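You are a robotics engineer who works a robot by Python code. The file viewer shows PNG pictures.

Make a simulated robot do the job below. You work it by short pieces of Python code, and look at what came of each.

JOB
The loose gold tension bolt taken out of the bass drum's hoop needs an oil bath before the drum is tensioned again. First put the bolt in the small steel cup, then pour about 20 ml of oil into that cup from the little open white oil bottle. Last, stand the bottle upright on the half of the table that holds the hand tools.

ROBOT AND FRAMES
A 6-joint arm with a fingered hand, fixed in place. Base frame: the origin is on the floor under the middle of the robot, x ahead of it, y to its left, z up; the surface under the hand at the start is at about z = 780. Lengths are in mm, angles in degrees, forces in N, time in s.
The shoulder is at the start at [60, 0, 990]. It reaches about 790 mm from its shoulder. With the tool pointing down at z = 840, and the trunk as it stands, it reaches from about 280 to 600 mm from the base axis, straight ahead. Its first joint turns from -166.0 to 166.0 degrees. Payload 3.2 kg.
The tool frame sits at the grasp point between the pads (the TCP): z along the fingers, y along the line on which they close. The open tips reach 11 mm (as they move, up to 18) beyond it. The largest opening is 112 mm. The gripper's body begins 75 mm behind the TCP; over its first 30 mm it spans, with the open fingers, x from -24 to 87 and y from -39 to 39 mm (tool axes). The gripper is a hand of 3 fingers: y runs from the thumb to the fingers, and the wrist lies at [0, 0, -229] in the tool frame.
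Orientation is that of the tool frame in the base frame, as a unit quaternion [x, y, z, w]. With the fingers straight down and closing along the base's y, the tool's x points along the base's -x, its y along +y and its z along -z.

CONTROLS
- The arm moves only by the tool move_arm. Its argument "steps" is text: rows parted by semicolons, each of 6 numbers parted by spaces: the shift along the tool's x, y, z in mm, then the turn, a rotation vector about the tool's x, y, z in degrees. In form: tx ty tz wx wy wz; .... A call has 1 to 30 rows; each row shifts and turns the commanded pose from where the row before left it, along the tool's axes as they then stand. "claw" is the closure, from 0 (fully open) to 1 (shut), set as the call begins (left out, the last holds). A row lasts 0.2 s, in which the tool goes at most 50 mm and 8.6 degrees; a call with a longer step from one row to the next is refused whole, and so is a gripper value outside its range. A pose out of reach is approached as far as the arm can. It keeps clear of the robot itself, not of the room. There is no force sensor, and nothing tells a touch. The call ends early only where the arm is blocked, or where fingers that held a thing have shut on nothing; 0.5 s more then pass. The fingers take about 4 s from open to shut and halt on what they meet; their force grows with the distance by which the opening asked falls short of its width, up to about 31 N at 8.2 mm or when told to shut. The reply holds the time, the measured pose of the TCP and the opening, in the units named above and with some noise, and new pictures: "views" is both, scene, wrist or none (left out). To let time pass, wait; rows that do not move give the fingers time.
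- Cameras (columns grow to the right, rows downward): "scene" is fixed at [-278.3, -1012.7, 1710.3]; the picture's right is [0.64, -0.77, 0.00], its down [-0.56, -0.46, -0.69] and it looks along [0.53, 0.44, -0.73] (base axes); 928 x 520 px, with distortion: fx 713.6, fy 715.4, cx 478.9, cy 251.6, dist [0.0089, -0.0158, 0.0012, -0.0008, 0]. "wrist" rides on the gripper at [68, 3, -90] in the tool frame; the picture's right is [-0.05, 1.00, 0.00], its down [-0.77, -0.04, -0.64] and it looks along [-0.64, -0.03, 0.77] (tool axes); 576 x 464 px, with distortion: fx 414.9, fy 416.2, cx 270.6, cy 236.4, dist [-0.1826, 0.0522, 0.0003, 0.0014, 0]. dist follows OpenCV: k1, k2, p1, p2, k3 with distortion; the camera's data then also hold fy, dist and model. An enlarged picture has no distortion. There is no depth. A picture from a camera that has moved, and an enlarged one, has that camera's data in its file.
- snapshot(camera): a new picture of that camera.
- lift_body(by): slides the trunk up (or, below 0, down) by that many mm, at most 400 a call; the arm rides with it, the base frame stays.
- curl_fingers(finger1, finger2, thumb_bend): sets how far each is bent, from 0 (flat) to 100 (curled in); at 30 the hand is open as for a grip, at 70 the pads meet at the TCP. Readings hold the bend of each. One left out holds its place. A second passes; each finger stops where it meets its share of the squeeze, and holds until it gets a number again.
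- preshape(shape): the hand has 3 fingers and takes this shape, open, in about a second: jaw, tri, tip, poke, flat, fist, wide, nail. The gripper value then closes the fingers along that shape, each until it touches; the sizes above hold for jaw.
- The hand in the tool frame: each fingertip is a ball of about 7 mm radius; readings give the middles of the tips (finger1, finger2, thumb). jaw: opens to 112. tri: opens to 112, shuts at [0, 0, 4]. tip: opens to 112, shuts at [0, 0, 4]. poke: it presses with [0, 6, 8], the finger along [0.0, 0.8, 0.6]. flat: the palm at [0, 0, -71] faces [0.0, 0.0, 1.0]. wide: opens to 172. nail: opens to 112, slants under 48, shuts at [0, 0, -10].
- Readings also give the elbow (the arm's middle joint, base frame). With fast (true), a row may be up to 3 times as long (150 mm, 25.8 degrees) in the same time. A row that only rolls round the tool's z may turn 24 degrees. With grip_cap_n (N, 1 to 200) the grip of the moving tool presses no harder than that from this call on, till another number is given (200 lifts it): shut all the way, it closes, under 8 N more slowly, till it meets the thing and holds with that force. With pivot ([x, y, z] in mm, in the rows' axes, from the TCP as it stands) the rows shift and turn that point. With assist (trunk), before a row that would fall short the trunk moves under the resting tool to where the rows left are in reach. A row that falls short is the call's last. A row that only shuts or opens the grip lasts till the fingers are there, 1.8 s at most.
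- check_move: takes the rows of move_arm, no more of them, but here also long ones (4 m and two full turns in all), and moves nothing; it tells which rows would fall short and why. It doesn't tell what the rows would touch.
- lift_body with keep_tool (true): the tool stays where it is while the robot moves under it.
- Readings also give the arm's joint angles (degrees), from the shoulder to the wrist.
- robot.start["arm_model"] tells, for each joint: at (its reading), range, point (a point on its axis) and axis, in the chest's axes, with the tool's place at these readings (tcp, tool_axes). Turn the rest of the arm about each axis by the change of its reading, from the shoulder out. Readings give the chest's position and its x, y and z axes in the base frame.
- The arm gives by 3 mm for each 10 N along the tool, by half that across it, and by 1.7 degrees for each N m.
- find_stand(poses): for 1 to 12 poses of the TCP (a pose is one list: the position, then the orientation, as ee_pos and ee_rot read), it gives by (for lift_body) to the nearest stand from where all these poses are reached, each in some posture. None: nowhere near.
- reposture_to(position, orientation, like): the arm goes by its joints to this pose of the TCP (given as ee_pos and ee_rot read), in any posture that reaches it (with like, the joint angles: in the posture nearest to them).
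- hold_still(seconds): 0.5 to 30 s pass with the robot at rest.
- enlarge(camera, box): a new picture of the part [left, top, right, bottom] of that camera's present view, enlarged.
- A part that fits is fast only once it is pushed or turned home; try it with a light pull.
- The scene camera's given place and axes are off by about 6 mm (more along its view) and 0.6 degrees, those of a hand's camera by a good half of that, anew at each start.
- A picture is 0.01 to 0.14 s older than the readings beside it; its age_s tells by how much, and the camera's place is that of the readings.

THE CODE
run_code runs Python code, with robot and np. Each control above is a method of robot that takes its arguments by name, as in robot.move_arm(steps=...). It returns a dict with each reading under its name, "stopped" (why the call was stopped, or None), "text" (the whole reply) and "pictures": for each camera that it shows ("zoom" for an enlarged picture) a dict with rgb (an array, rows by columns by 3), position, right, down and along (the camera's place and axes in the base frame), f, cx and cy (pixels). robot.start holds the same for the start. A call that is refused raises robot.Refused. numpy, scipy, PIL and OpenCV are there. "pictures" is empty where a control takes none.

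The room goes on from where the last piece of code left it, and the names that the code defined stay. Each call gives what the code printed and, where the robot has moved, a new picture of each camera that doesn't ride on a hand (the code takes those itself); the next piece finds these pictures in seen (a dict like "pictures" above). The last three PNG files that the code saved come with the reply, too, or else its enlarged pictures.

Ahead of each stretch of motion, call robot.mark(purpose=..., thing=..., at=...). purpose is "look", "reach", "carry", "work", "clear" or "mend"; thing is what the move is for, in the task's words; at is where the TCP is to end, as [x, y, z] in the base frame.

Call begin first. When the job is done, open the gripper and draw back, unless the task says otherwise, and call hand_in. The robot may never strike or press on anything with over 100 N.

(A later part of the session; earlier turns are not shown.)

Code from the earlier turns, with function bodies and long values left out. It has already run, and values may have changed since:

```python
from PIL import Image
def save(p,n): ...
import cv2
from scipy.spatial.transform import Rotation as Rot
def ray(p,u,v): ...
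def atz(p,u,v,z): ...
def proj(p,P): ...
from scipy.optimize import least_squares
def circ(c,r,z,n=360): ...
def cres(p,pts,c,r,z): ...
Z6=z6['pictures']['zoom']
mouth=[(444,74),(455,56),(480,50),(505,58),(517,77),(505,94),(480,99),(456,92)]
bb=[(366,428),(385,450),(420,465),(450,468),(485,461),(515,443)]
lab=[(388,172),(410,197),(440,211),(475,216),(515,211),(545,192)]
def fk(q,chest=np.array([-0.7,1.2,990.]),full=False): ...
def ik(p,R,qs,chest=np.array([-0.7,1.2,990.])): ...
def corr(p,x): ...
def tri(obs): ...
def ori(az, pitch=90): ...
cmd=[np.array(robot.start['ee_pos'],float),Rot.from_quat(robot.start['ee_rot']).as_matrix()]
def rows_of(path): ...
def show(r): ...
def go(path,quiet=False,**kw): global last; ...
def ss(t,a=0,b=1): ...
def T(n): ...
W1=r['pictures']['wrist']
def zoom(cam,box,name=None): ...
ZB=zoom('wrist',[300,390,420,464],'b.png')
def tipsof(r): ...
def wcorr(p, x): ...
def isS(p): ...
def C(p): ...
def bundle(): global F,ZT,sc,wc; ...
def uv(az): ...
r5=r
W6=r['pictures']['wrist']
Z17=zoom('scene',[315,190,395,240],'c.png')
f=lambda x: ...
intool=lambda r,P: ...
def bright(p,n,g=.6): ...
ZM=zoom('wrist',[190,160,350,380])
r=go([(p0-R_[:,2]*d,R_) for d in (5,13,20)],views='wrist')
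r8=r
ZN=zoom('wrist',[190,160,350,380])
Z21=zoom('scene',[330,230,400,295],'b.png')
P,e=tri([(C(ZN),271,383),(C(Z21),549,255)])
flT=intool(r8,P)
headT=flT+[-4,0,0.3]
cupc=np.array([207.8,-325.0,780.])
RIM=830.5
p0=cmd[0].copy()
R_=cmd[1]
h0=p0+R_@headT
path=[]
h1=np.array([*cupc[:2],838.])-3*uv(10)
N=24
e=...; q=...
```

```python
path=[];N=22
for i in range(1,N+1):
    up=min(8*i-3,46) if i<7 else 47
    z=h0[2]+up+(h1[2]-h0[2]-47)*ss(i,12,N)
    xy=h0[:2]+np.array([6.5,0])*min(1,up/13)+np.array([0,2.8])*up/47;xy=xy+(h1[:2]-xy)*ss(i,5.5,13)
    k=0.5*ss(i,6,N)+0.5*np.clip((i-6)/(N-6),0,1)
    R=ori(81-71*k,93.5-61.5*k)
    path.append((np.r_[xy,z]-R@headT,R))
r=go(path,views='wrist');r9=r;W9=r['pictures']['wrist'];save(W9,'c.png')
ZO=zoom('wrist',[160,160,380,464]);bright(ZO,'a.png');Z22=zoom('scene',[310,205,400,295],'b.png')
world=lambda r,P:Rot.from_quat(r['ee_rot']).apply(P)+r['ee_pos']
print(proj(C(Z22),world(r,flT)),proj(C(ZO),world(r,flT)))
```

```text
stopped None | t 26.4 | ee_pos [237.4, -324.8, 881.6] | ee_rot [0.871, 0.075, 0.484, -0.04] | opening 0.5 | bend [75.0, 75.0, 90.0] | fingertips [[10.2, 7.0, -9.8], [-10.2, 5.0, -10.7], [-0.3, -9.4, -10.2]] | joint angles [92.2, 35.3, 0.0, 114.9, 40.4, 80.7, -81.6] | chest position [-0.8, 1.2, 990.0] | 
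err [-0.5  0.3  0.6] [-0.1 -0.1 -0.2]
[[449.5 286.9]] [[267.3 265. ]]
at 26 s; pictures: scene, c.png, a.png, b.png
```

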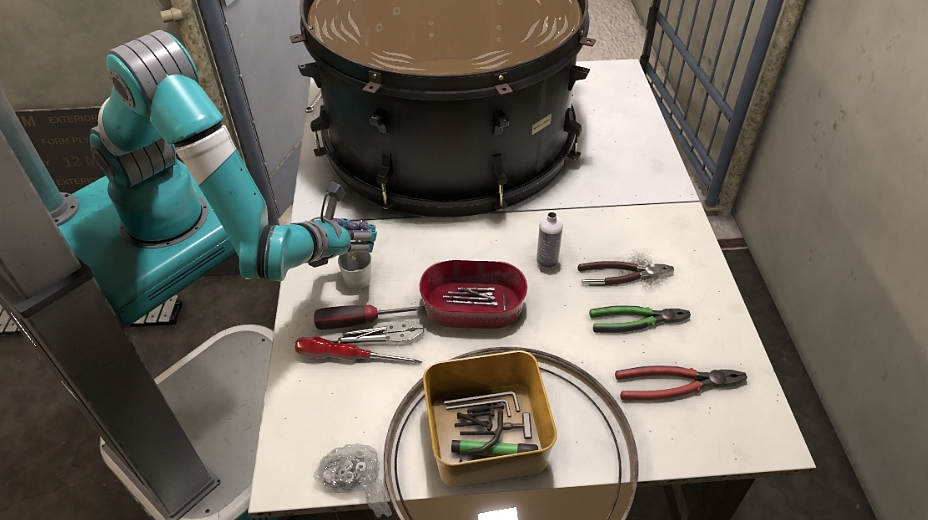

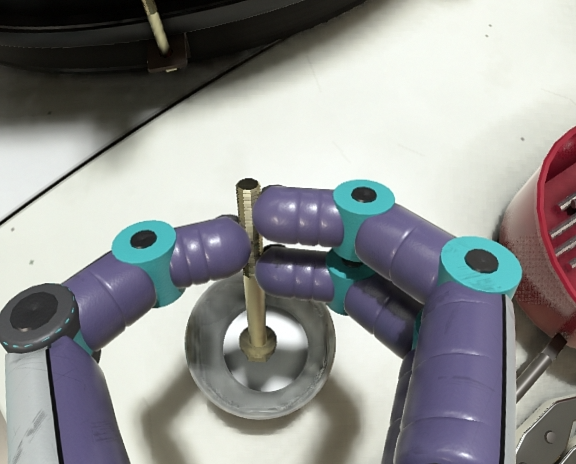

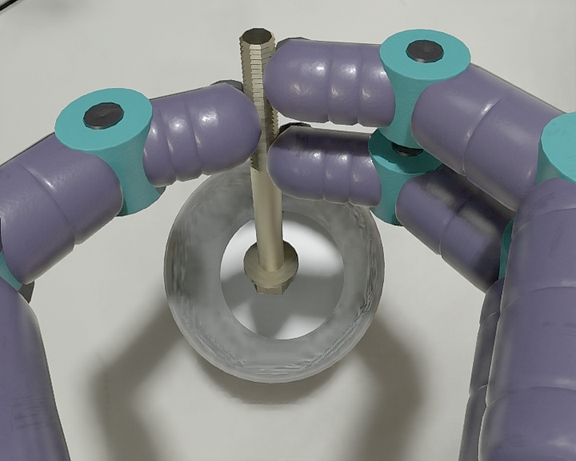

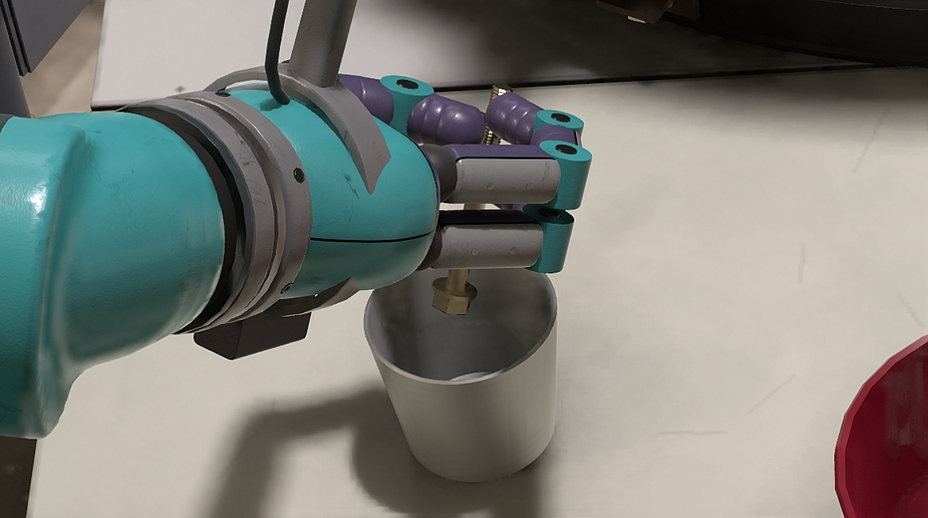

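```python
ZP=zoom('wrist',[165,265,355,430],'c.png')
rimO=[(164,272),(172,230),(200,190),(175,320),(205,357),(245,378),(275,382),(315,374),(355,346),(378,305),(383,270),(372,228)]
floorO=[(220,275),(229,243),(250,220),(290,211),(322,224),(343,250),(348,277),(338,310),(315,331),(285,339),(252,331),(229,308)]
s=least_squares(lambda x:cres(C(ZO),rimO,x[:2],x[2],830.5),[207,-324,28]);print(s.x,np.round(s.fun,1))
for zf in(782,785):
    s=least_squares(lambda x:cres(C(ZO),floorO,x[:2],x[2],zf),[207,-324,20]);print(s.x,np.round(s.fun,1))
p0=cmd[0].copy();R_=cmd[1];d=-3*uv(10)+[0,0,-33]
r=go([(p0+d*ss(t),R_) for t in T(5)])
robot.mark(purpose='clear',thing='gold tension bolt',at=[float(v) for v in cmd[0]])
r=go([(cmd[0],cmd[1])],claw=0.8,views='wrist');r10=r
ZQ=zoom('wrist',[110,150,410,440],'a.png');Z23=zoom('scene',[310,205,400,295],'b.png')
```

```text
[ 207.4 -325.3   27.3] [ 0.3  0.2 -0.2  0.1 -0.3 -0.3 -0.2  0.   0.3  0.3  0.2 -0.6]
[ 208.2 -325.7   20.7] [ 0.3  0.1  0.1 -0.3 -0.3  0.2  0.3  0.3 -0.2 -0.4 -0.1  0.1]
[ 208.1 -325.9   20.4] [ 0.3  0.1  0.1 -0.3 -0.3  0.2  0.3  0.3 -0.2 -0.4 -0.1  0.1]
stopped None | t 27.7 | ee_pos [236.8, -325.3, 846.8] | ee_rot [0.871, 0.076, 0.484, -0.041] | opening 0.5 | bend [75.0, 75.0, 90.0] | fingertips [[10.2, 7.0, -9.8], [-10.2, 5.0, -10.7], [-0.3, -9.4, -10.2]] | joint angles [92.5, 40.8, 0.0, 114.7, 43.1, 78.0, -85.8] | chest position [-0.8, 1.1, 990.0] | 
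err [ 1.8  0.3 -1.2] [-0.1 -0.1 -0.1]
stopped None | t 29.1 | ee_pos [236.8, -325.3, 847.0] | ee_rot [0.871, 0.076, 0.483, -0.04] | opening 21.7 | bend [68.0, 67.0, 50.0] | fingertips [[10.8, 17.9, -9.3], [-10.1, 17.4, -9.5], [0.2, -19.0, -9.6]] | joint angles [92.5, 40.7, 0.0, 114.7, 43.1, 77.9, -85.8] | chest position [-0.8, 1.2, 990.0] | 
err [ 1.8  0.3 -1. ] [-0.2 -0.  -0.1]
at 29 s; pictures: scene, c.png, a.png, b.png
```

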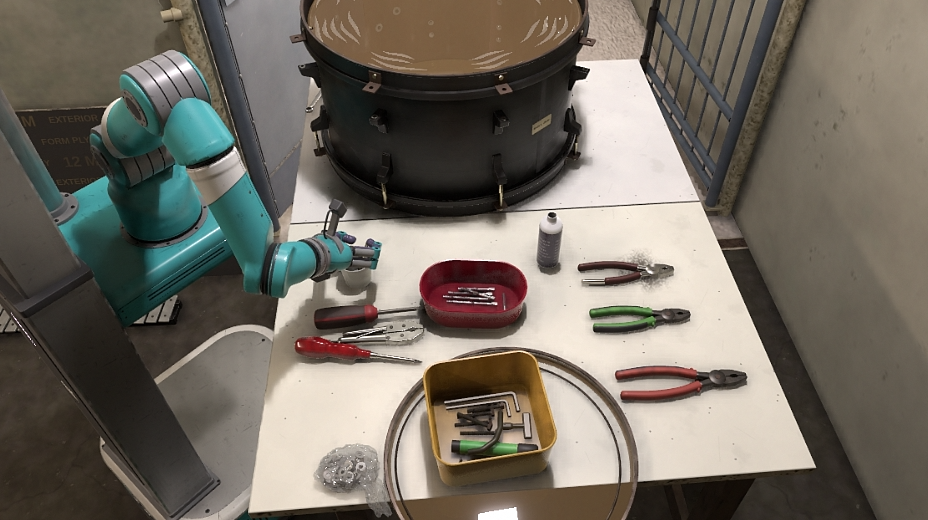

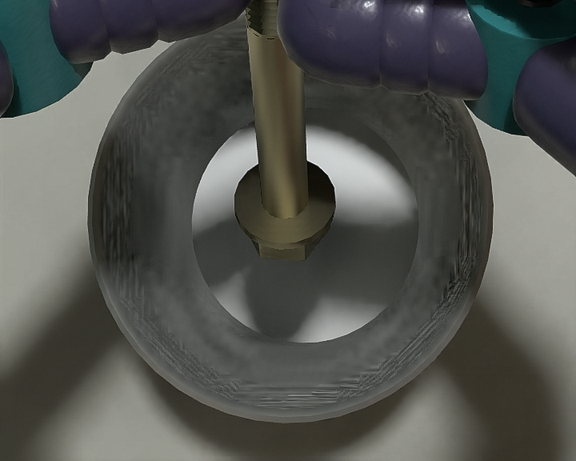

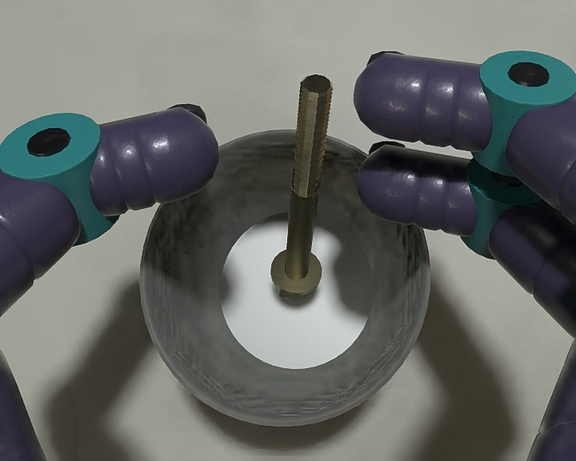

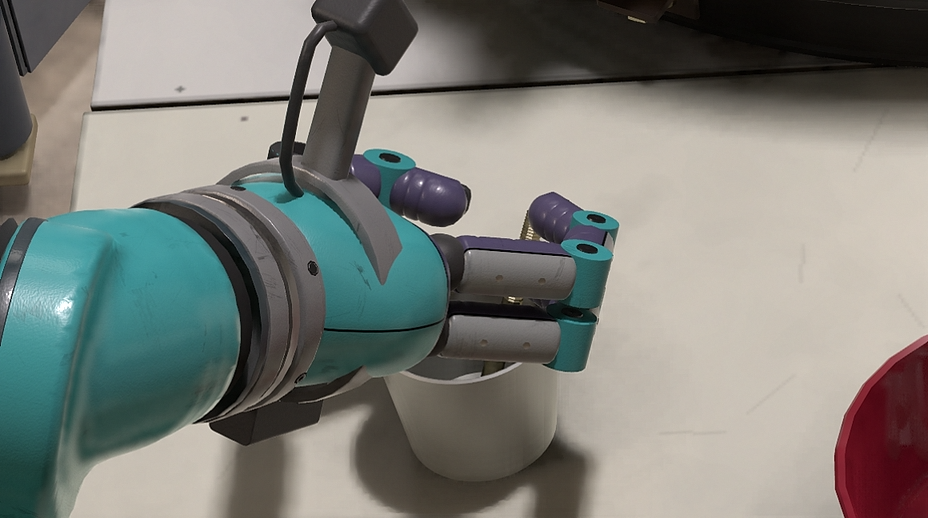

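```python
def camtool(p,r):
    q=dict(C(p));Ri=Rot.from_quat(r['ee_rot']).inv()
    q['position']=Ri.apply(q['position']-r['ee_pos'])
    for k in('right','down','along'):q[k]=Ri.apply(q[k])
    return q
print('box',tri([(camtool(Z17,r5),596,73),(camtool(Z22,r9),306,338)]))
Z24=zoom('scene',[400,200,600,340],'a.png')
im=Z24['rgb'].copy()
for z,c in((810,(0,255,0)),(820,(0,255,255)),(830,(255,255,0))):
    P=[atz(C(W6),u,v,z) for u,v in[(282,425),(290,406),(320,392),(360,386),(400,385),(300,446),(340,458)]]+[atz(C(W1),u,v,z) for u,v in[(133,415),(150,399),(190,396),(230,405),(260,430),(275,455)]]
    for a in proj(C(Z24),P):cv2.circle(im,(int(a[0]),int(a[1])),3,c,-1)
Image.fromarray(im).save('a.png')
AZ=-35;PG=22;U=uv(AZ);Rgb=ori(AZ,PG)
botc=np.array([453.8,-550.2,780])
p0=cmd[0].copy();p1=botc-75*U+[0,0,92]
path=[]
for t in T(18):
    k=ss(t,.17,1)
    p=p0+(p1-p0)*k;p[2]=p0[2]+52*ss(t,0,.3)+(p1[2]-p0[2]-52)*ss(t,.55,1)
    path.append((p,ori(10+(AZ-10)*ss(t,.25,1),32+(PG-32)*ss(t,.4,1))))
q=np.array(r10['joint angles'])
for p,R in path:
    q,e=ik(p,R,q);print(p,p+R@[0,0,-229],q,round(e,1))
print(robot.check_move(steps=rows_of(path))['text'])
```

```text
box (array([-44.3,   4.9, -88. ]), [np.float64(0.8520061889861461), np.float64(0.8520061889862098)])
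[ 235.  -325.6  852.7] [  43.7 -359.3  974. ] [ 92.4  40.1   0.  114.1  42.2  78.7 -84.7] 0.0
[ 235.  -325.6  864.1] [  43.7 -359.3  985.4] [ 92.4  38.3   0.  114.1  41.2  79.6 -83.3] 0.0
[ 235.  -325.6  878.3] [  43.7 -359.3  999.6] [ 92.4  36.    0.  114.1  39.9  80.9 -81.6] 0.0
[ 236.8 -327.7  891.3] [  45.5 -361.4 1012.7] [ 92.1  34.3   0.  113.4  38.8  82.1 -79.6] 0.0
[ 242.2 -334.   899.2] [  50.9 -367.1 1020.5] [ 91.3  33.8   0.  111.8  38.7  82.7 -77.6] 0.0
[ 250.8 -343.9  900. ] [  58.8 -372.5 1021.3] [ 90.   34.4   0.  110.3  40.7  81.6 -75.6] 0.0
[ 262.  -356.8  900. ] [  68.9 -376.9 1021.3] [ 88.5  35.    0.  109.   44.2  79.2 -73. ] 0.0
[ 275.2 -372.   900. ] [  80.9 -380.5 1020.8] [ 86.7  35.6   0.  107.9  48.9  76.  -70.2] 0.0
[ 289.8 -388.9  900. ] [  94.1 -383.2 1018.8] [ 84.8  36.4   0.  106.9  54.9  72.4 -67.7] 0.0
[ 305.3 -406.7  900. ] [ 108.8 -385.  1015.6] [ 82.7  37.3   0.  106.   61.9  68.3 -65.7] 0.0
[ 321.1 -424.9  898.6] [ 124.9 -385.9 1010.1] [ 80.3  38.5   0.  105.2  70.   64.1 -64.8] 0.0
[ 336.6 -442.8  895.3] [ 142.2 -386.2 1002.2] [ 77.9  40.1   0.  104.2  78.9  60.1 -65.1] 0.0
[ 351.3 -459.8  890.8] [ 159.9 -386.1  992.8] [ 75.4  41.9   0.  103.1  88.3  56.5 -66.6] 0.0
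[ 364.6 -475.1  885.7] [ 177.4 -385.9  982.9] [ 73.   43.9   0.  101.8  97.6  53.6 -68.9] 0.0
[ 375.9 -488.2  880.7] [ 193.3 -385.6  973.4] [ 70.9  45.9   0.  100.3 106.   51.5 -71.6] 0.0
[ 384.7 -498.3  876.3] [ 206.4 -385.5  965.4] [ 69.1  47.6   0.   98.9 112.8  50.1 -74.1] 0.0
[ 390.3 -504.9  873.2] [ 215.2 -385.4  959.9] [ 68.   48.8   0.   97.8 117.3  49.2 -75.9] 0.0
[ 392.4 -507.2  872. ] [ 218.4 -385.4  957.8] [ 67.6  49.3   0.   97.4 119.   49.  -76.6] 0.0
every row is in reach
fingertips at the last pose, as now bent (base frame): [[378.0, -518.0, 884.0], [373.0, -515.0, 865.0], [396.0, -486.0, 875.0]]
at 29 s; pictures: scene, a.png
```

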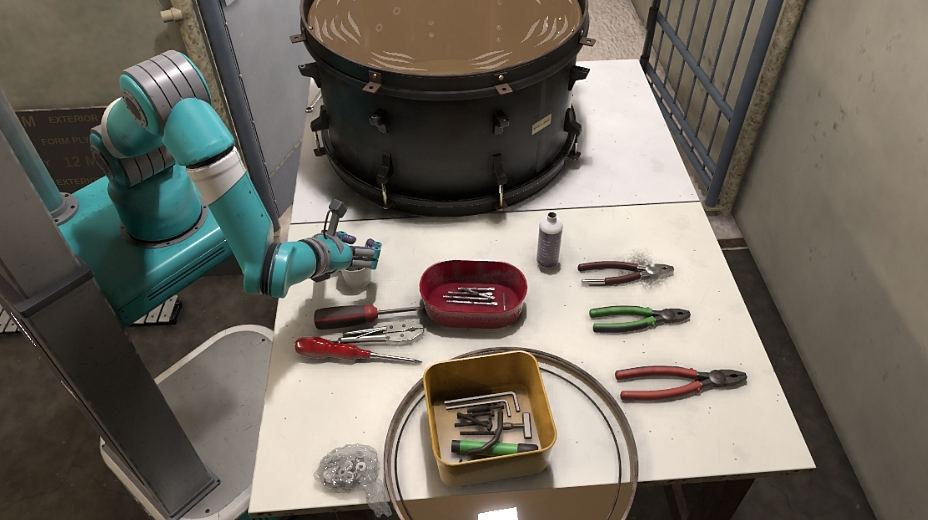

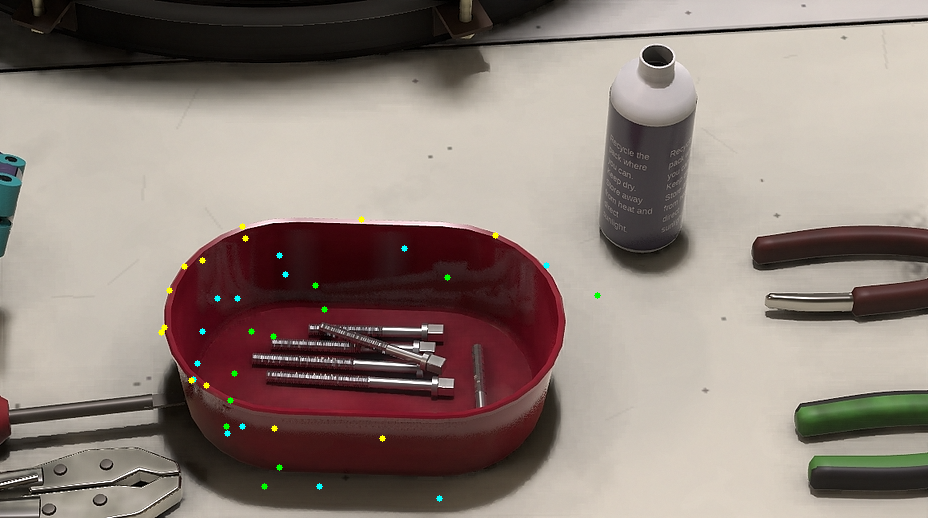

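```python
AZ=-37;PG=27;U=uv(AZ);Rgb=ori(AZ,PG)
robot.mark(purpose='reach',thing='white oil bottle',at=[454,-550,840])
p0=cmd[0].copy();p1=botc+[0,0,60]-62*Rgb[:,2]
path=[]
for t in T(18):
    k=ss(t,.17,1)
    p=p0+(p1-p0)*k;p[2]=p0[2]+50*ss(t,0,.3)+(p1[2]-p0[2]-50)*ss(t,.55,1)
    path.append((p,ori(10+(AZ-10)*ss(t,.25,1),32+(PG-32)*ss(t,.4,1))))
r=go(path,claw=0.0)
r=robot.preshape(shape='jaw');show(r);r11=r
W11=robot.snapshot(camera='wrist')['pictures']['wrist'];save(W11,'a.png')
ZR=zoom('wrist',[150,0,390,260],'b.png');Z25=zoom('scene',[440,190,600,300],'c.png')
print(proj(C(ZR),[botc,botc+[0,0,110]]),proj(C(Z25),tipsof(r)))
```

```text
stopped None | t 33.1 | ee_pos [408.9, -518.1, 865.6] | ee_rot [0.809, -0.27, 0.495, 0.166] | opening 112.1 | bend [30.0, 29.0, 29.0] | fingertips [[9.4, 63.0, 4.6], [-9.9, 63.0, 4.6], [0.3, -64.0, 4.0]] | joint angles [64.7, 50.0, 0.0, 91.7, 119.2, 37.5, -66.8] | chest position [-0.7, 1.0, 990.0] | 
err [-0.8 -1.1 -2.5] [-0.   0.1  0. ]
stopped None | t 34.0 | ee_pos [408.7, -518.0, 866.0] | ee_rot [0.809, -0.268, 0.496, 0.164] | opening 112.1 | bend [30.0, 29.0, 29.0] | fingertips [[9.4, 63.0, 4.6], [-9.9, 63.0, 4.6], [0.3, -64.0, 4.0]] | joint angles [64.7, 49.9, 0.0, 91.8, 119.3, 37.5, -66.9] | chest position [-0.7, 1.2, 990.0] | 
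err [-1.  -1.  -2.1] [ 0.  -0.   0.4]
[[293.8 347.6]
 [270.6  12.1]] [[534.8 304.8]
 [507.6 343.3]
 [423.3  75.9]]
at 34 s; pictures: scene, a.png, b.png, c.png
```

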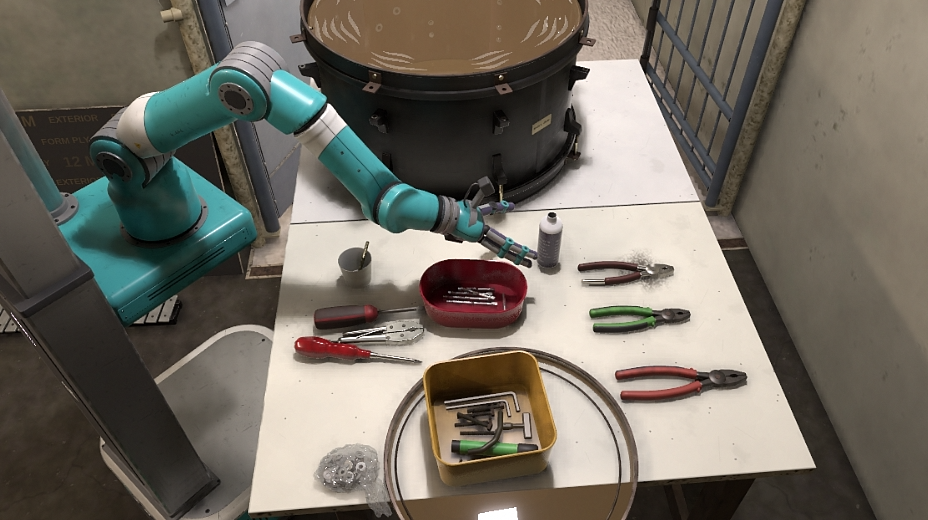

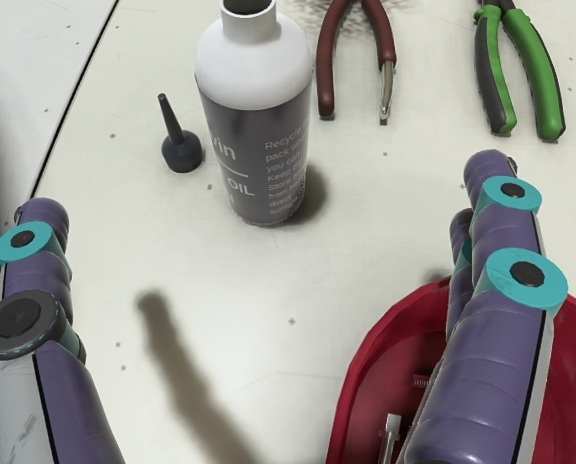

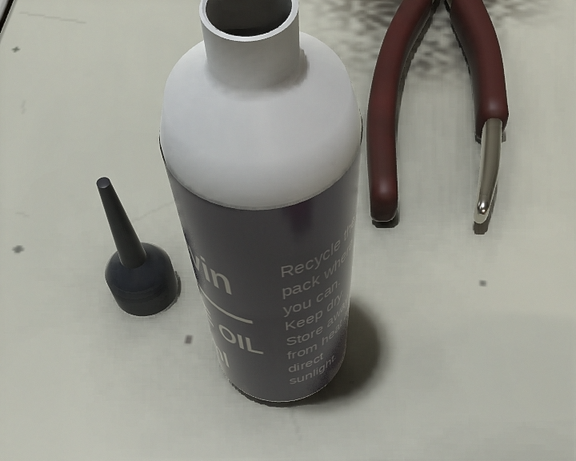

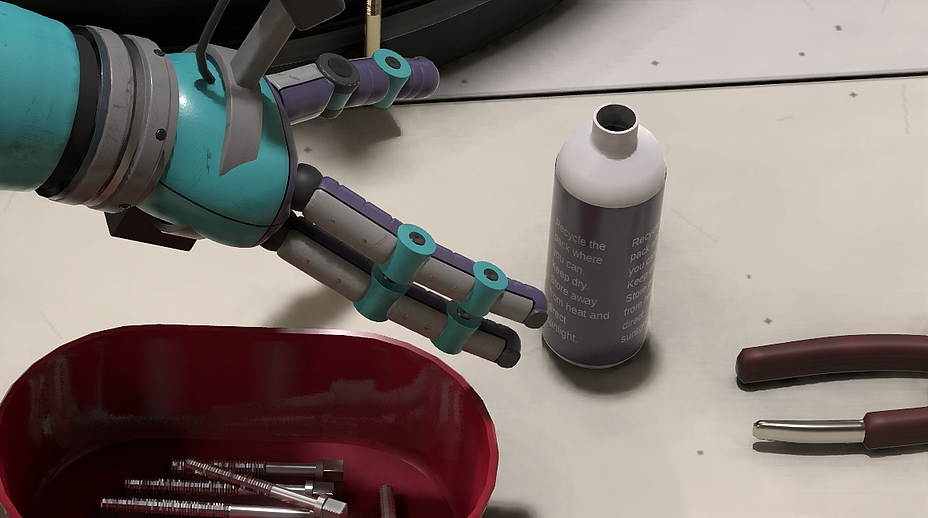

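```python
mR=[(201,8),(208,27),(225,38),(250,41),(275,36),(293,22),(299,5)]
labR=[(168,170),(190,194),(225,207),(262,210),(300,202),(335,183),(355,158)]
bR=[(235,383),(255,398),(285,403),(315,395),(338,374)]
f=lambda x:cres(C(ZR),mR,x[:2],x[2],780+x[3])+cres(C(ZR),labR,x[:2],x[4],780+x[5])+cres(C(ZR),bR,x[:2],x[4],783)+cres(C(Z6),mouth,x[:2]+x[6:8],x[2],780+x[3])+cres(C(Z6),lab,x[:2]+x[6:8],x[4],780+x[5])+cres(C(Z6),bb,x[:2]+x[6:8],x[4]-.5,780.5)
s=least_squares(f,[454,-550,8,110,20,85,0,0]);print(s.x,np.round(s.fun,1));bot1=s.x
P,e=tri([(C(ZR),104,182),(C(ZB),421,407)]);print('cap tip',P,e,(P-[*s.x[:2],840])@Rgb)
print('bottle in tool',intool(r11,[*s.x[:2],840]))
trayrim=np.array([atz(C(W11),u,v,830) for u,v in[(326,460),(335,400),(350,345),(375,310),(410,290),(445,282),(570,297)]]+[atz(C(Z24),u,v,830) for u,v in[(440,224),(495,235),(545,270),(565,320),(555,360)]])
print((trayrim-[*s.x[:2],840])@Rgb)
ZE0=zoom('scene',[333,238,381,292],'a.png')
```

```text
[ 456.1 -547.6    8.   110.7   20.1   85.9   -2.5   -2.9] [-0.1 -0.2 -0.2 -0.2  0.1  0.   0.1  0.1  0.4  0.  -0.1 -0.3 -0.2 -0.4 -0.5  0.3  0.4  0.4  0.  -0.2 -0.3 -0.1  0.2  0.5  0.4  0.  -0.  -0.1  0.1
  0.1 -0.1  0.3  0.   0.6  0.5 -0.1 -0.5 -0.8 -0.2]
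cap tip [ 499.6 -526.8  828.3] [np.float64(1.4258335969543772), np.float64(1.4258335969543405)] [ -0.3 -42.9  25.1]
bottle in tool [ 2.1 -4.5 61.4]
[[ -63.7   18.5 -103. ]
 [ -55.6   22.2  -87.2]
 [ -47.9   28.2  -72. ]
 [ -42.8   37.5  -62.1]
 [ -40.    50.3  -56.4]
 [ -38.9   63.1  -54.4]
 [ -42.6  109.5  -61.6]
 [ -56.5   27.1  -88.9]
 [ -46.3   39.2  -68.9]
 [ -38.9   64.7  -54.4]
 [ -38.6   94.9  -53.7]
 [ -43.3  115.8  -62.9]]
at 34 s; pictures: a.png
```

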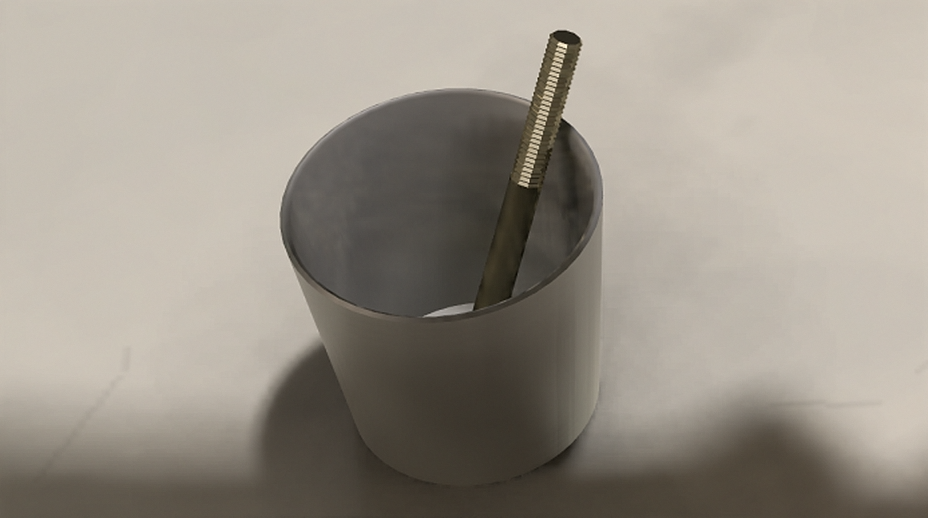

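```python
botc=np.array([455.2,-548.6,780])
p0=cmd[0].copy();p1=botc+[0.5,0.6,61]-1.5*Rgb[:,2]
r=go([(p0+(p1-p0)*ss(t),Rgb) for t in T(8)],claw=0.48,grip_cap_n=16,views='wrist');r12=r;W12=r['pictures']['wrist'];save(W12,'a.png')
ZS=zoom('wrist',[170,30,330,190]);bright(ZS,'b.png',.5);Z26=zoom('scene',[480,190,600,300],'c.png')
print('bottle in tool',intool(r,[*botc[:2],840]))
```

```text
stopped None | t 35.8 | ee_pos [454.4, -547.3, 839.5] | ee_rot [0.81, -0.269, 0.495, 0.165] | opening 58.6 | bend [50.0, 49.0, 48.0] | fingertips [[9.6, 35.3, 4.1], [-10.9, 36.3, 3.6], [-0.3, -36.8, 4.4]] | joint angles [61.4, 60.7, 0.0, 74.0, 116.0, 30.7, -56.4] | chest position [-0.7, 1.1, 990.0] | 
err [-0.2 -0.1 -2.2] [0.  0.1 0.2]
bottle in tool [1.1 0.6 1. ]
at 36 s; pictures: scene, a.png, b.png, c.png
```

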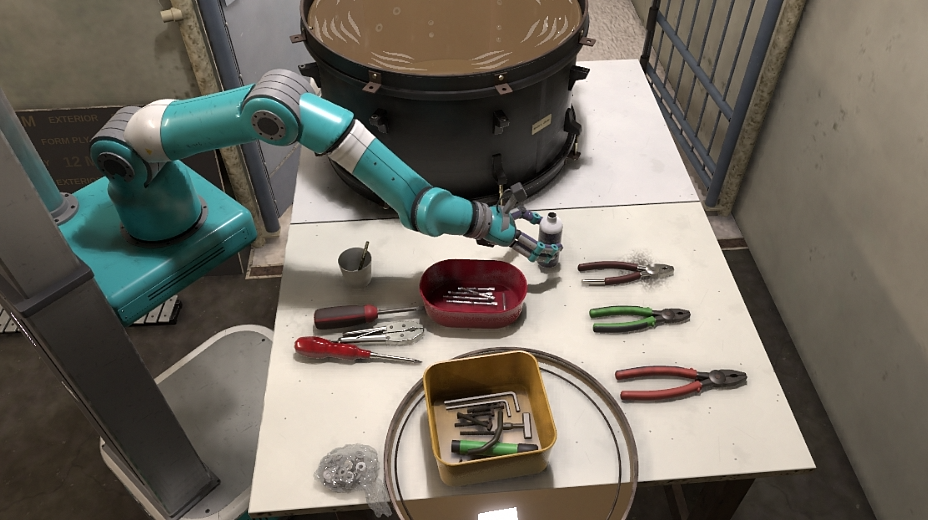

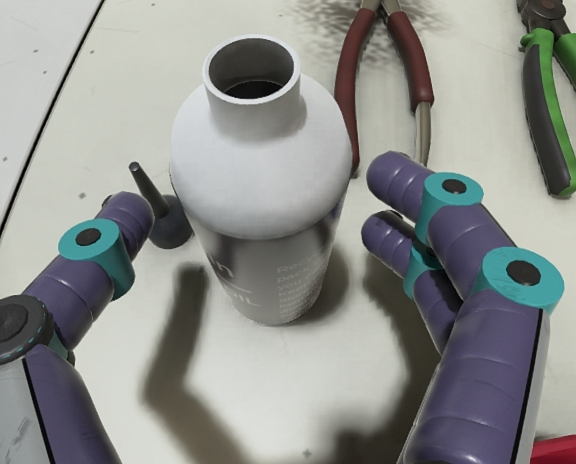

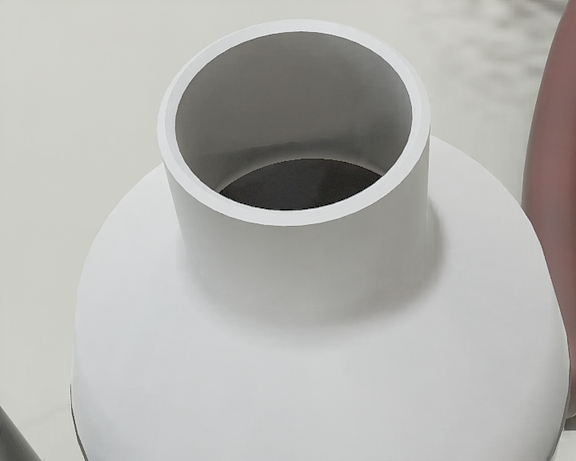

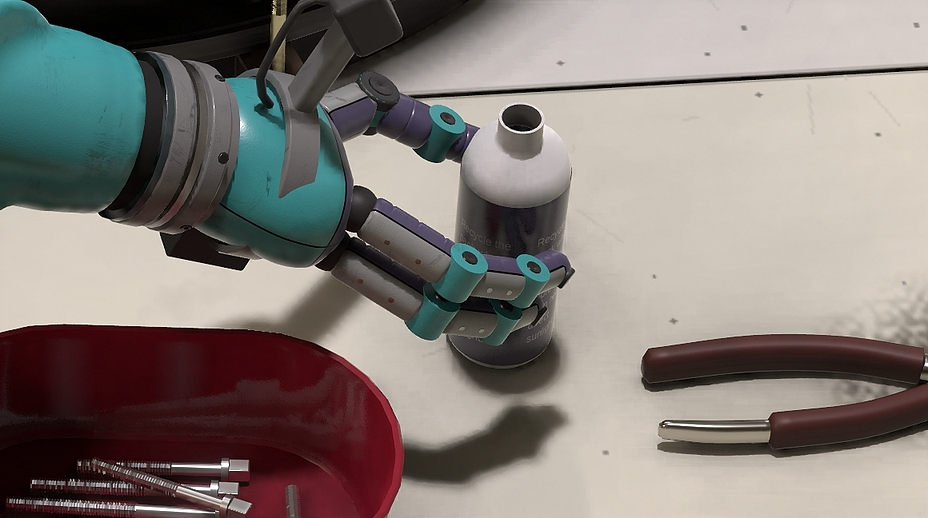

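```python
mS=[(157,135),(170,85),(215,42),(300,19),(370,37),(415,75),(432,125),(415,175),(365,212),(295,226),(225,215),(175,180)]
s=least_squares(lambda x:cres(C(ZS),mS,x[:2],x[2],x[3])+cres(C(ZR),mR,x[:2],x[2],x[3]),[455,-548,8,890]);print(s.x,np.round(s.fun,1))
s=least_squares(lambda x:cres(C(ZS),mS,x[:2],x[2],890.5),[455,-548,8]);print(s.x,np.round(s.fun,1))
off=intool(r12,[*s.x[:2],840]);print(off)
if abs(off[1])<3 and -2<off[2]<4.5:
    r=go([(cmd[0],cmd[1])],claw=1.0,grip_cap_n=16,views='wrist');r13=r;W13=r['pictures']['wrist'];save(W13,'a.png')
    ZS2=zoom('wrist',[170,30,330,190],'b.png');Z27=zoom('scene',[480,190,600,300],'c.png')
```

```text
[ 455.6 -548.4    8.1  891. ] [-0.4 -0.4 -0.1  0.2  0.1  0.2  0.5  0.6  0.3 -0.1 -0.3 -0.4  0.6  0.5  0.4  0.1 -0.1 -0.6 -0.9]
[ 455.8 -549.     8.2] [ 0.   0.   0.1  0.1 -0.2 -0.2  0.   0.2  0.1 -0.1 -0.1 -0. ]
[1.4 0.6 1.7]
stopped None | t 37.5 | ee_pos [454.3, -547.1, 839.6] | ee_rot [0.809, -0.269, 0.496, 0.165] | opening 32.9 | bend [58.0, 58.0, 59.0] | fingertips [[9.8, 23.5, 4.1], [-10.2, 23.9, 3.8], [-0.2, -23.1, 3.4]] | joint angles [61.4, 60.7, 0.0, 74.1, 116.1, 30.7, -56.5] | chest position [-0.7, 1.2, 990.0] | 
err [-0.3  0.1 -2.1] [-0.  -0.   0.2]
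at 38 s; pictures: scene, a.png, b.png, c.png
```

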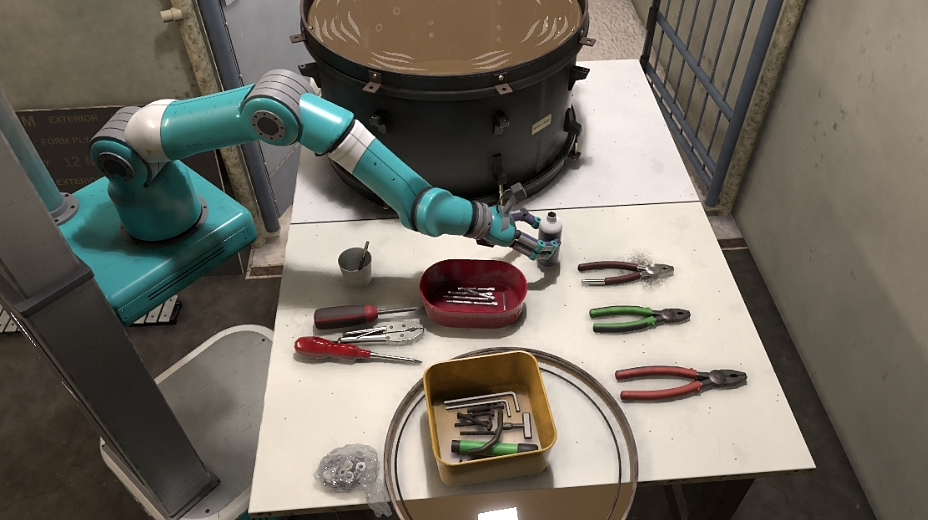

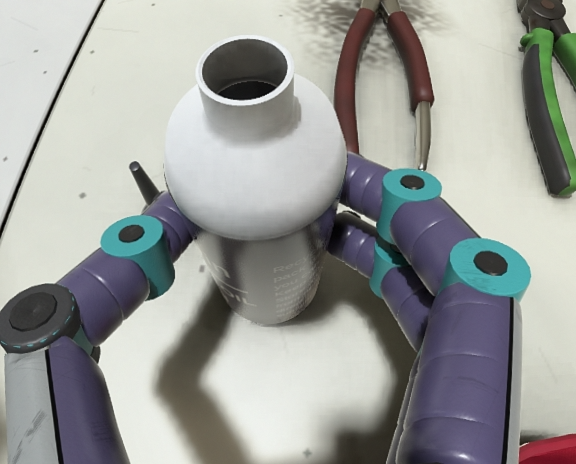

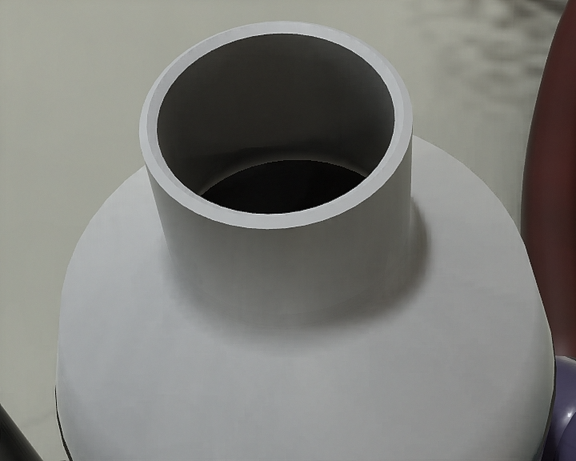

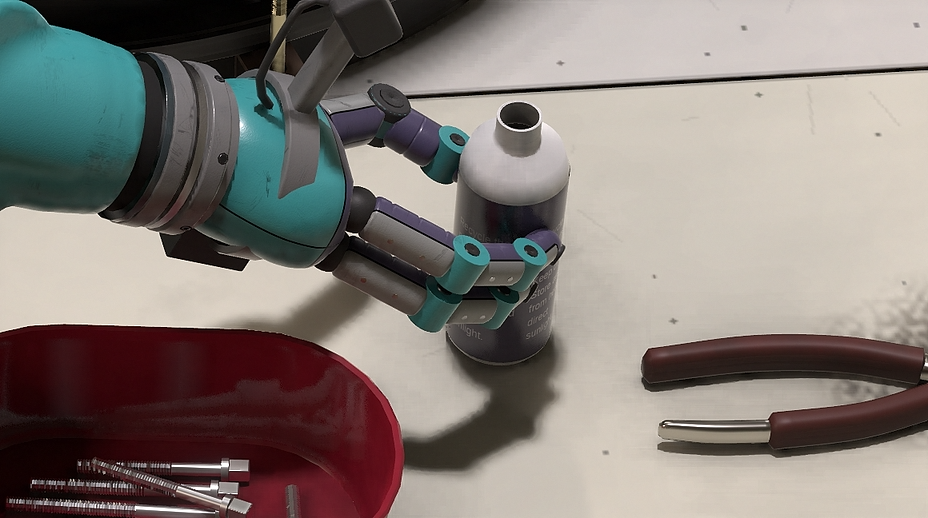

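```python
robot.mark(purpose='carry',thing='white oil bottle',at=[170,-298,865])
p0=cmd[0].copy()
r=go([(p0+[0,0,d],Rgb) for d in (3,9,17,24)],views='wrist');r14=r;W14=r['pictures']['wrist'];save(W14,'a.png')
ZS3=zoom('wrist',[170,30,330,190],'b.png');Z28=zoom('scene',[480,190,600,300],'c.png')
```

```text
stopped None | t 38.7 | ee_pos [455.6, -545.7, 866.1] | ee_rot [0.809, -0.269, 0.496, 0.166] | opening 32.2 | bend [58.0, 58.0, 59.0] | fingertips [[10.0, 23.6, 4.7], [-10.4, 23.6, 5.2], [-0.2, -23.1, 3.4]] | joint angles [61.3, 57.2, 0.0, 75.3, 112.6, 29.2, -51.7] | chest position [-0.7, 1.2, 990.0] | 
err [1.  1.5 0.4] [-0.1  0.   0.2]
at 39 s; pictures: scene, a.png, b.png, c.png
```

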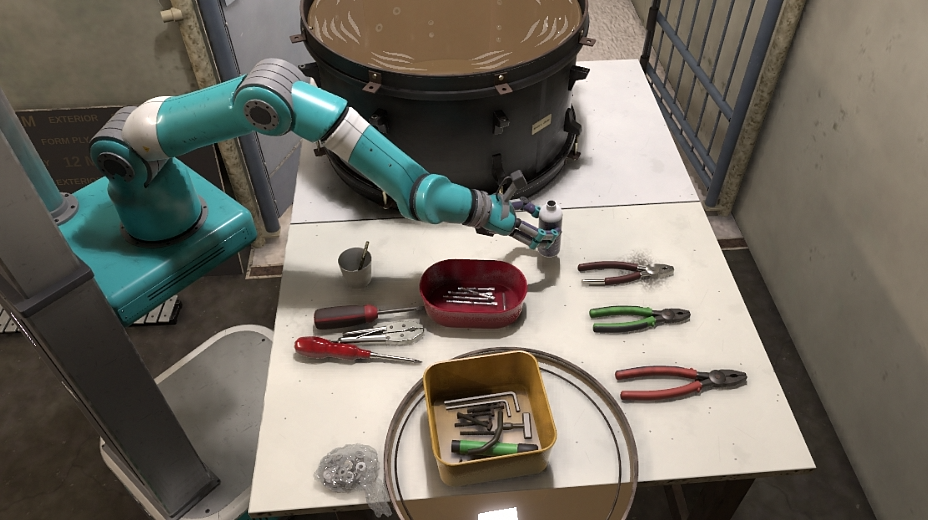

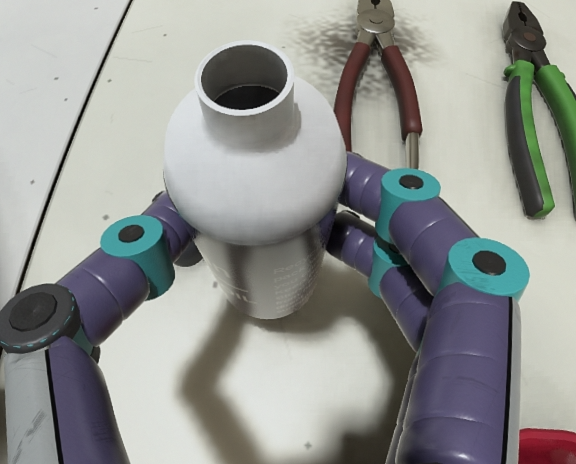

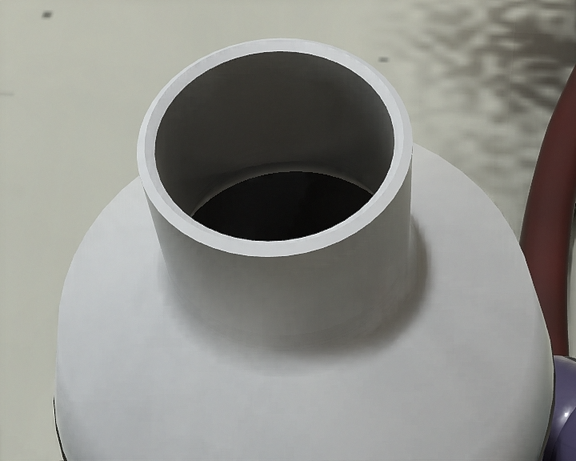

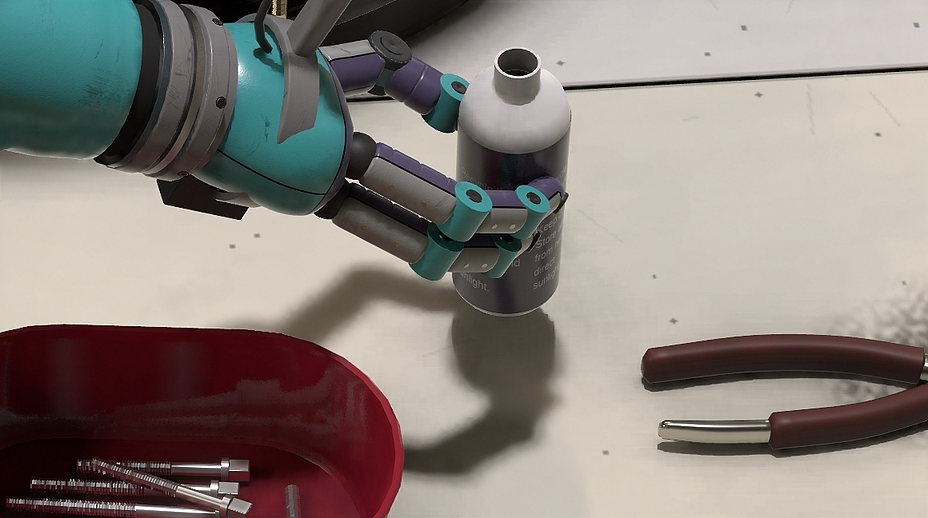

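```python
def mouthfit(p,r,thr=110,dbg=None):
    g_=cv2.cvtColor(p['rgb'],cv2.COLOR_RGB2GRAY);m=(g_<thr).astype('uint8')
    n,l,st,ce=cv2.connectedComponentsWithStats(m)
    best=min([i for i in range(1,n) if st[i,4]>8000],key=lambda i:np.hypot(ce[i,0]-280,ce[i,1]-170))
    c=max(cv2.findContours((l==best).astype('uint8'),cv2.RETR_EXTERNAL,cv2.CHAIN_APPROX_NONE)[0],key=len)
    e=cv2.fitEllipse(c);return np.round(np.r_[e[0],e[1],e[2]],1),c[:,0]
print(mouthfit(ZS2,r13)[0],mouthfit(ZS3,r14)[0])
Zx=zoom('wrist',[170,30,330,190]);print(mouthfit(Zx,r14)[0])
r=robot.hold_still(seconds=1.0);show(r);r15=r
ZS4=zoom('wrist',[170,30,330,190],'b.png');print(mouthfit(ZS4,r)[0])
W15=robot.snapshot(camera='wrist')['pictures']['wrist'];save(W15,'a.png');Z29=zoom('scene',[480,190,600,300],'c.png')
```

```text
[275.3 123.3 178.8 237.5  84.1] [274.1 145.9 188.  239.   83.8]
[274.1 145.9 188.1 239.   83.8]
stopped None | t 39.7 | ee_pos [455.7, -545.8, 866.0] | ee_rot [0.809, -0.269, 0.496, 0.166] | opening 32.2 | bend [58.0, 58.0, 59.0] | fingertips [[10.0, 23.6, 4.7], [-10.4, 23.6, 5.2], [-0.2, -23.1, 3.4]] | joint angles [61.3, 57.3, 0.0, 75.3, 112.6, 29.2, -51.7] | chest position [-0.7, 1.1, 990.0] | 
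err [1.1 1.4 0.3] [-0.1  0.   0.2]
[274.1 145.9 188.1 239.1  83.8]
at 40 s; pictures: scene, b.png, a.png, c.png
```

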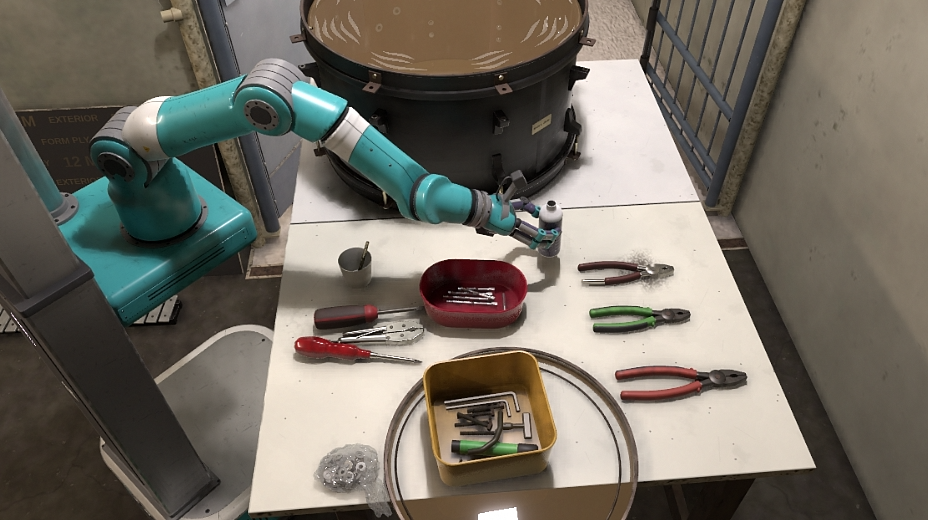

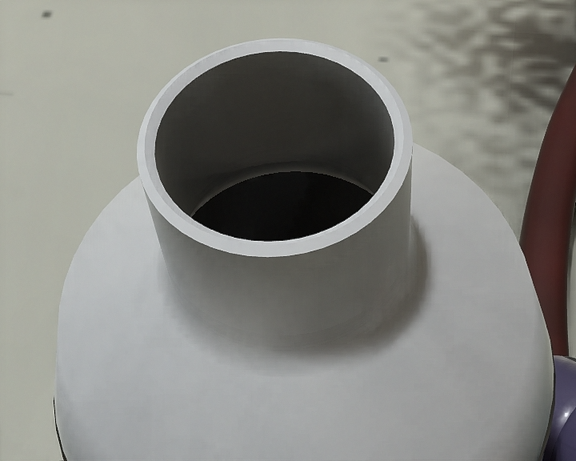

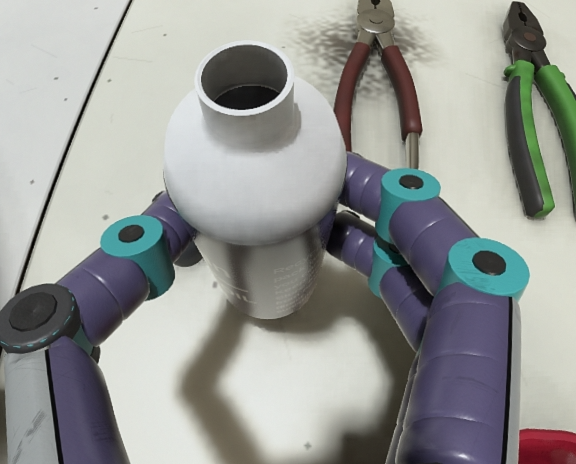

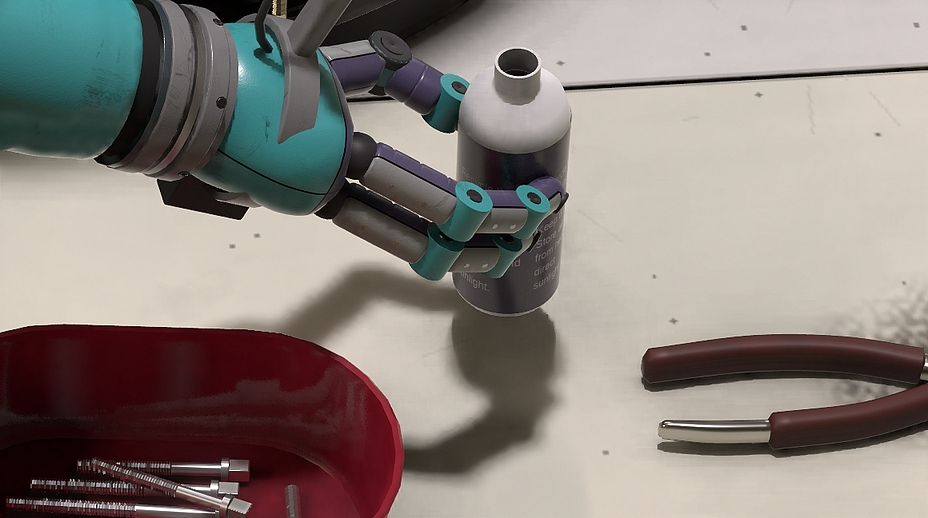

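```python
def mouthpose(p,r,rin,x0=None):
    c=mouthfit(p,r)[1][::8].astype(float);q=camtool(p,r)
    D=np.array([ray(q,*a)[1] for a in c]);o=q['position']
    def nrm(x):return np.array([np.cos(np.radians(x[3]))*np.cos(np.radians(x[4])),np.sin(np.radians(x[4])),-np.sin(np.radians(x[3]))*np.cos(np.radians(x[4]))])
    def f(x):
        n=nrm(x);P=o+D*(((x[:3]-o)@n)/(D@n))[:,None];return np.linalg.norm(P-x[:3],axis=1)-rin
    s=least_squares(f,[46,0,-22,27,0]);return s.x,nrm(s.x),np.abs(s.fun).max()
for p,r in((ZS,r12),(ZS2,r13),(ZS4,r15)):print(mouthpose(p,r,7.05))
print(intool(r12,[455.7,-548.8,890.7]))
x,aT,_=mouthpose(ZS4,r15,7.05);x0_,_,_=mouthpose(ZS,r12,7.05)
BA=27+(x[3]-x0_[3]);mT=x[:3]-x0_[:3]+intool(r12,[455.7,-548.8,890.7]);print('BA',BA,mT)
aT=np.array([np.cos(np.radians(BA)),0,-np.sin(np.radians(BA))]);nT=np.array([np.sin(np.radians(BA)),0,np.cos(np.radians(BA))])
lipT=mT+7.5*nT
prof_h=[0,86,90,93,96,98,100,110.5];prof_r=[20.2,20.2,19.3,17.5,14.5,11.8,8.1,8.1]
gx,gy,gz=np.meshgrid(np.arange(-19.75,20,.5),np.arange(-19.5,20,1.),np.arange(1.25,110.5,.5),indexing='ij')
ins=np.hypot(gx,gy)<np.interp(gz,prof_h,prof_r)-1.1;gx,gz=gx[ins],gz[ins]
def Vkeep(th):
    s_,c_=np.sin(np.radians(th)),np.cos(np.radians(th));return ((gz*c_-gx*s_)<(110.5*c_-7*s_)).sum()*.25/1000
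print([(t,round(Vkeep(t),1)) for t in(0,30,40,50,55,60,65,70,73,76,79,82,85,88,91,94,97,100)])
bpts=np.array([mT+aT*(h-110.5)+np.interp(h,prof_h,prof_r)*(np.cos(a)*nT+np.sin(a)*np.array([0,1,0])) for h in np.arange(0,111,1.7) for a in np.radians(np.arange(0,360,10))])
rimpts=circ(cupc,28,RIM,90)
bt,e=tri([(C(ZE0),565,38),(C(ZQ),316,83)]);bh,e2=atz(C(ZQ),296,274,789),0;print('bolt tip',bt,e,bh)
boltpts=np.array([bh+(bt-bh)*t for t in np.linspace(0,1,20)])
from scipy.spatial.distance import cdist
PAZ=-37
def pourpose(th,back,h,az=None):
    az=PAZ if az is None else az
    R=ori(az,BA+th);return (np.array([*cupc[:2],RIM+h])-back*uv(az)-R@lipT,R)
q=np.array([74,8,0,133,20,28,24.])
for th,back,h in[(35,16,52),(45,13,42),(55,11,33),(65,10,26),(75,9,22),(85,9,18),(95,8,16),(105,7,15)]:
    p,R=pourpose(th,back,h);B=bpts@R.T+p;q,e=ik(p,R,q)
    print(th,p,'rim',round(cdist(B,rimpts).min(),1),'bolt',round(cdist(B,boltpts).min()-3,1),'low',round(B[:,2].min(),1),q,round(e,1))
```

```text
(array([ 46.5,   0.6, -21.4,  27.2,   0.3]), array([ 0.9,  0. , -0.5]), np.float64(0.04977309644937655))
(array([ 46.5,  -0.5, -21.4,  27.3,   0.6]), array([ 0.9,  0. , -0.5]), np.float64(0.04566833644340029))
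(array([ 43.4,  -0.6, -24. ,  29.3,   0.7]), array([ 0.9,  0. , -0.5]), np.float64(0.03880344589329798))
[ 46.5   0.5 -21.6]
BA 29.05285632709447 [ 43.3  -0.7 -24.2]
[(0, np.float64(109.6)), (30, np.float64(109.0)), (40, np.float64(108.4)), (50, np.float64(106.2)), (55, np.float64(104.3)), (60, np.float64(101.8)), (65, np.float64(98.2)), (70, np.float64(92.7)), (73, np.float64(87.9)), (76, np.float64(81.0)), (79, np.float64(71.1)), (82, np.float64(59.9)), (85, np.float64(48.1)), (88, np.float64(36.4)), (91, np.float64(25.3)), (94, np.float64(15.5)), (97, np.float64(8.0)), (100, np.float64(4.4))]
bolt tip [ 238.9 -328.   849.2] [np.float64(0.021929443630822578), np.float64(0.021929443631000307)] [ 210.7 -325.6  789. ]
35 [ 167.  -295.2  846.1] rim 7.3 bolt 43.6 low 784.7 [ 83.3  11.9   0.  142.4  63.9  22.8 -27.5] 0.0
45 [ 164.8 -293.5  842.6] rim 6.5 bolt 40.9 low 785.4 [ 77.9  13.2   0.  136.2  23.9  24.3  15.7] 0.0
55 [ 162.7 -292.   841.1] rim 4.7 bolt 39.2 low 789.7 [ 73.1  16.2   0.  129.2  -1.9  34.7  39. ] 0.0
65 [ 161.  -290.6  842.2] rim 3.3 bolt 35.4 low 798.3 [ 69.2  20.4   0.  121.5 -15.9  48.3  47.7] 0.0
75 [ 160.4 -290.2  846.8] rim 3.9 bolt 32.9 low 811.6 [ 65.9  25.5   0.  113.1 -25.5  63.2  49.7] 0.0
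85 [ 160.2 -290.   851.5] rim 4.5 bolt 31.3 low 826.2 [ 63.2  31.4   0.  104.5 -33.5  78.3  48.3] 0.0
95 [ 162.  -291.4  858.2] rim 6.3 bolt 29.5 low 836.1 [ 61.   38.1   0.   95.1 -41.7  94.2  44.1] 0.0
105 [ 165.  -293.7  865.5] rim 9.1 bolt 27.9 low 839.4 [ 59.2  45.3   0.   85.2 -51.4 111.3  37.1] 0.0
at 40 s; pictures: none, as the robot has not moved
```

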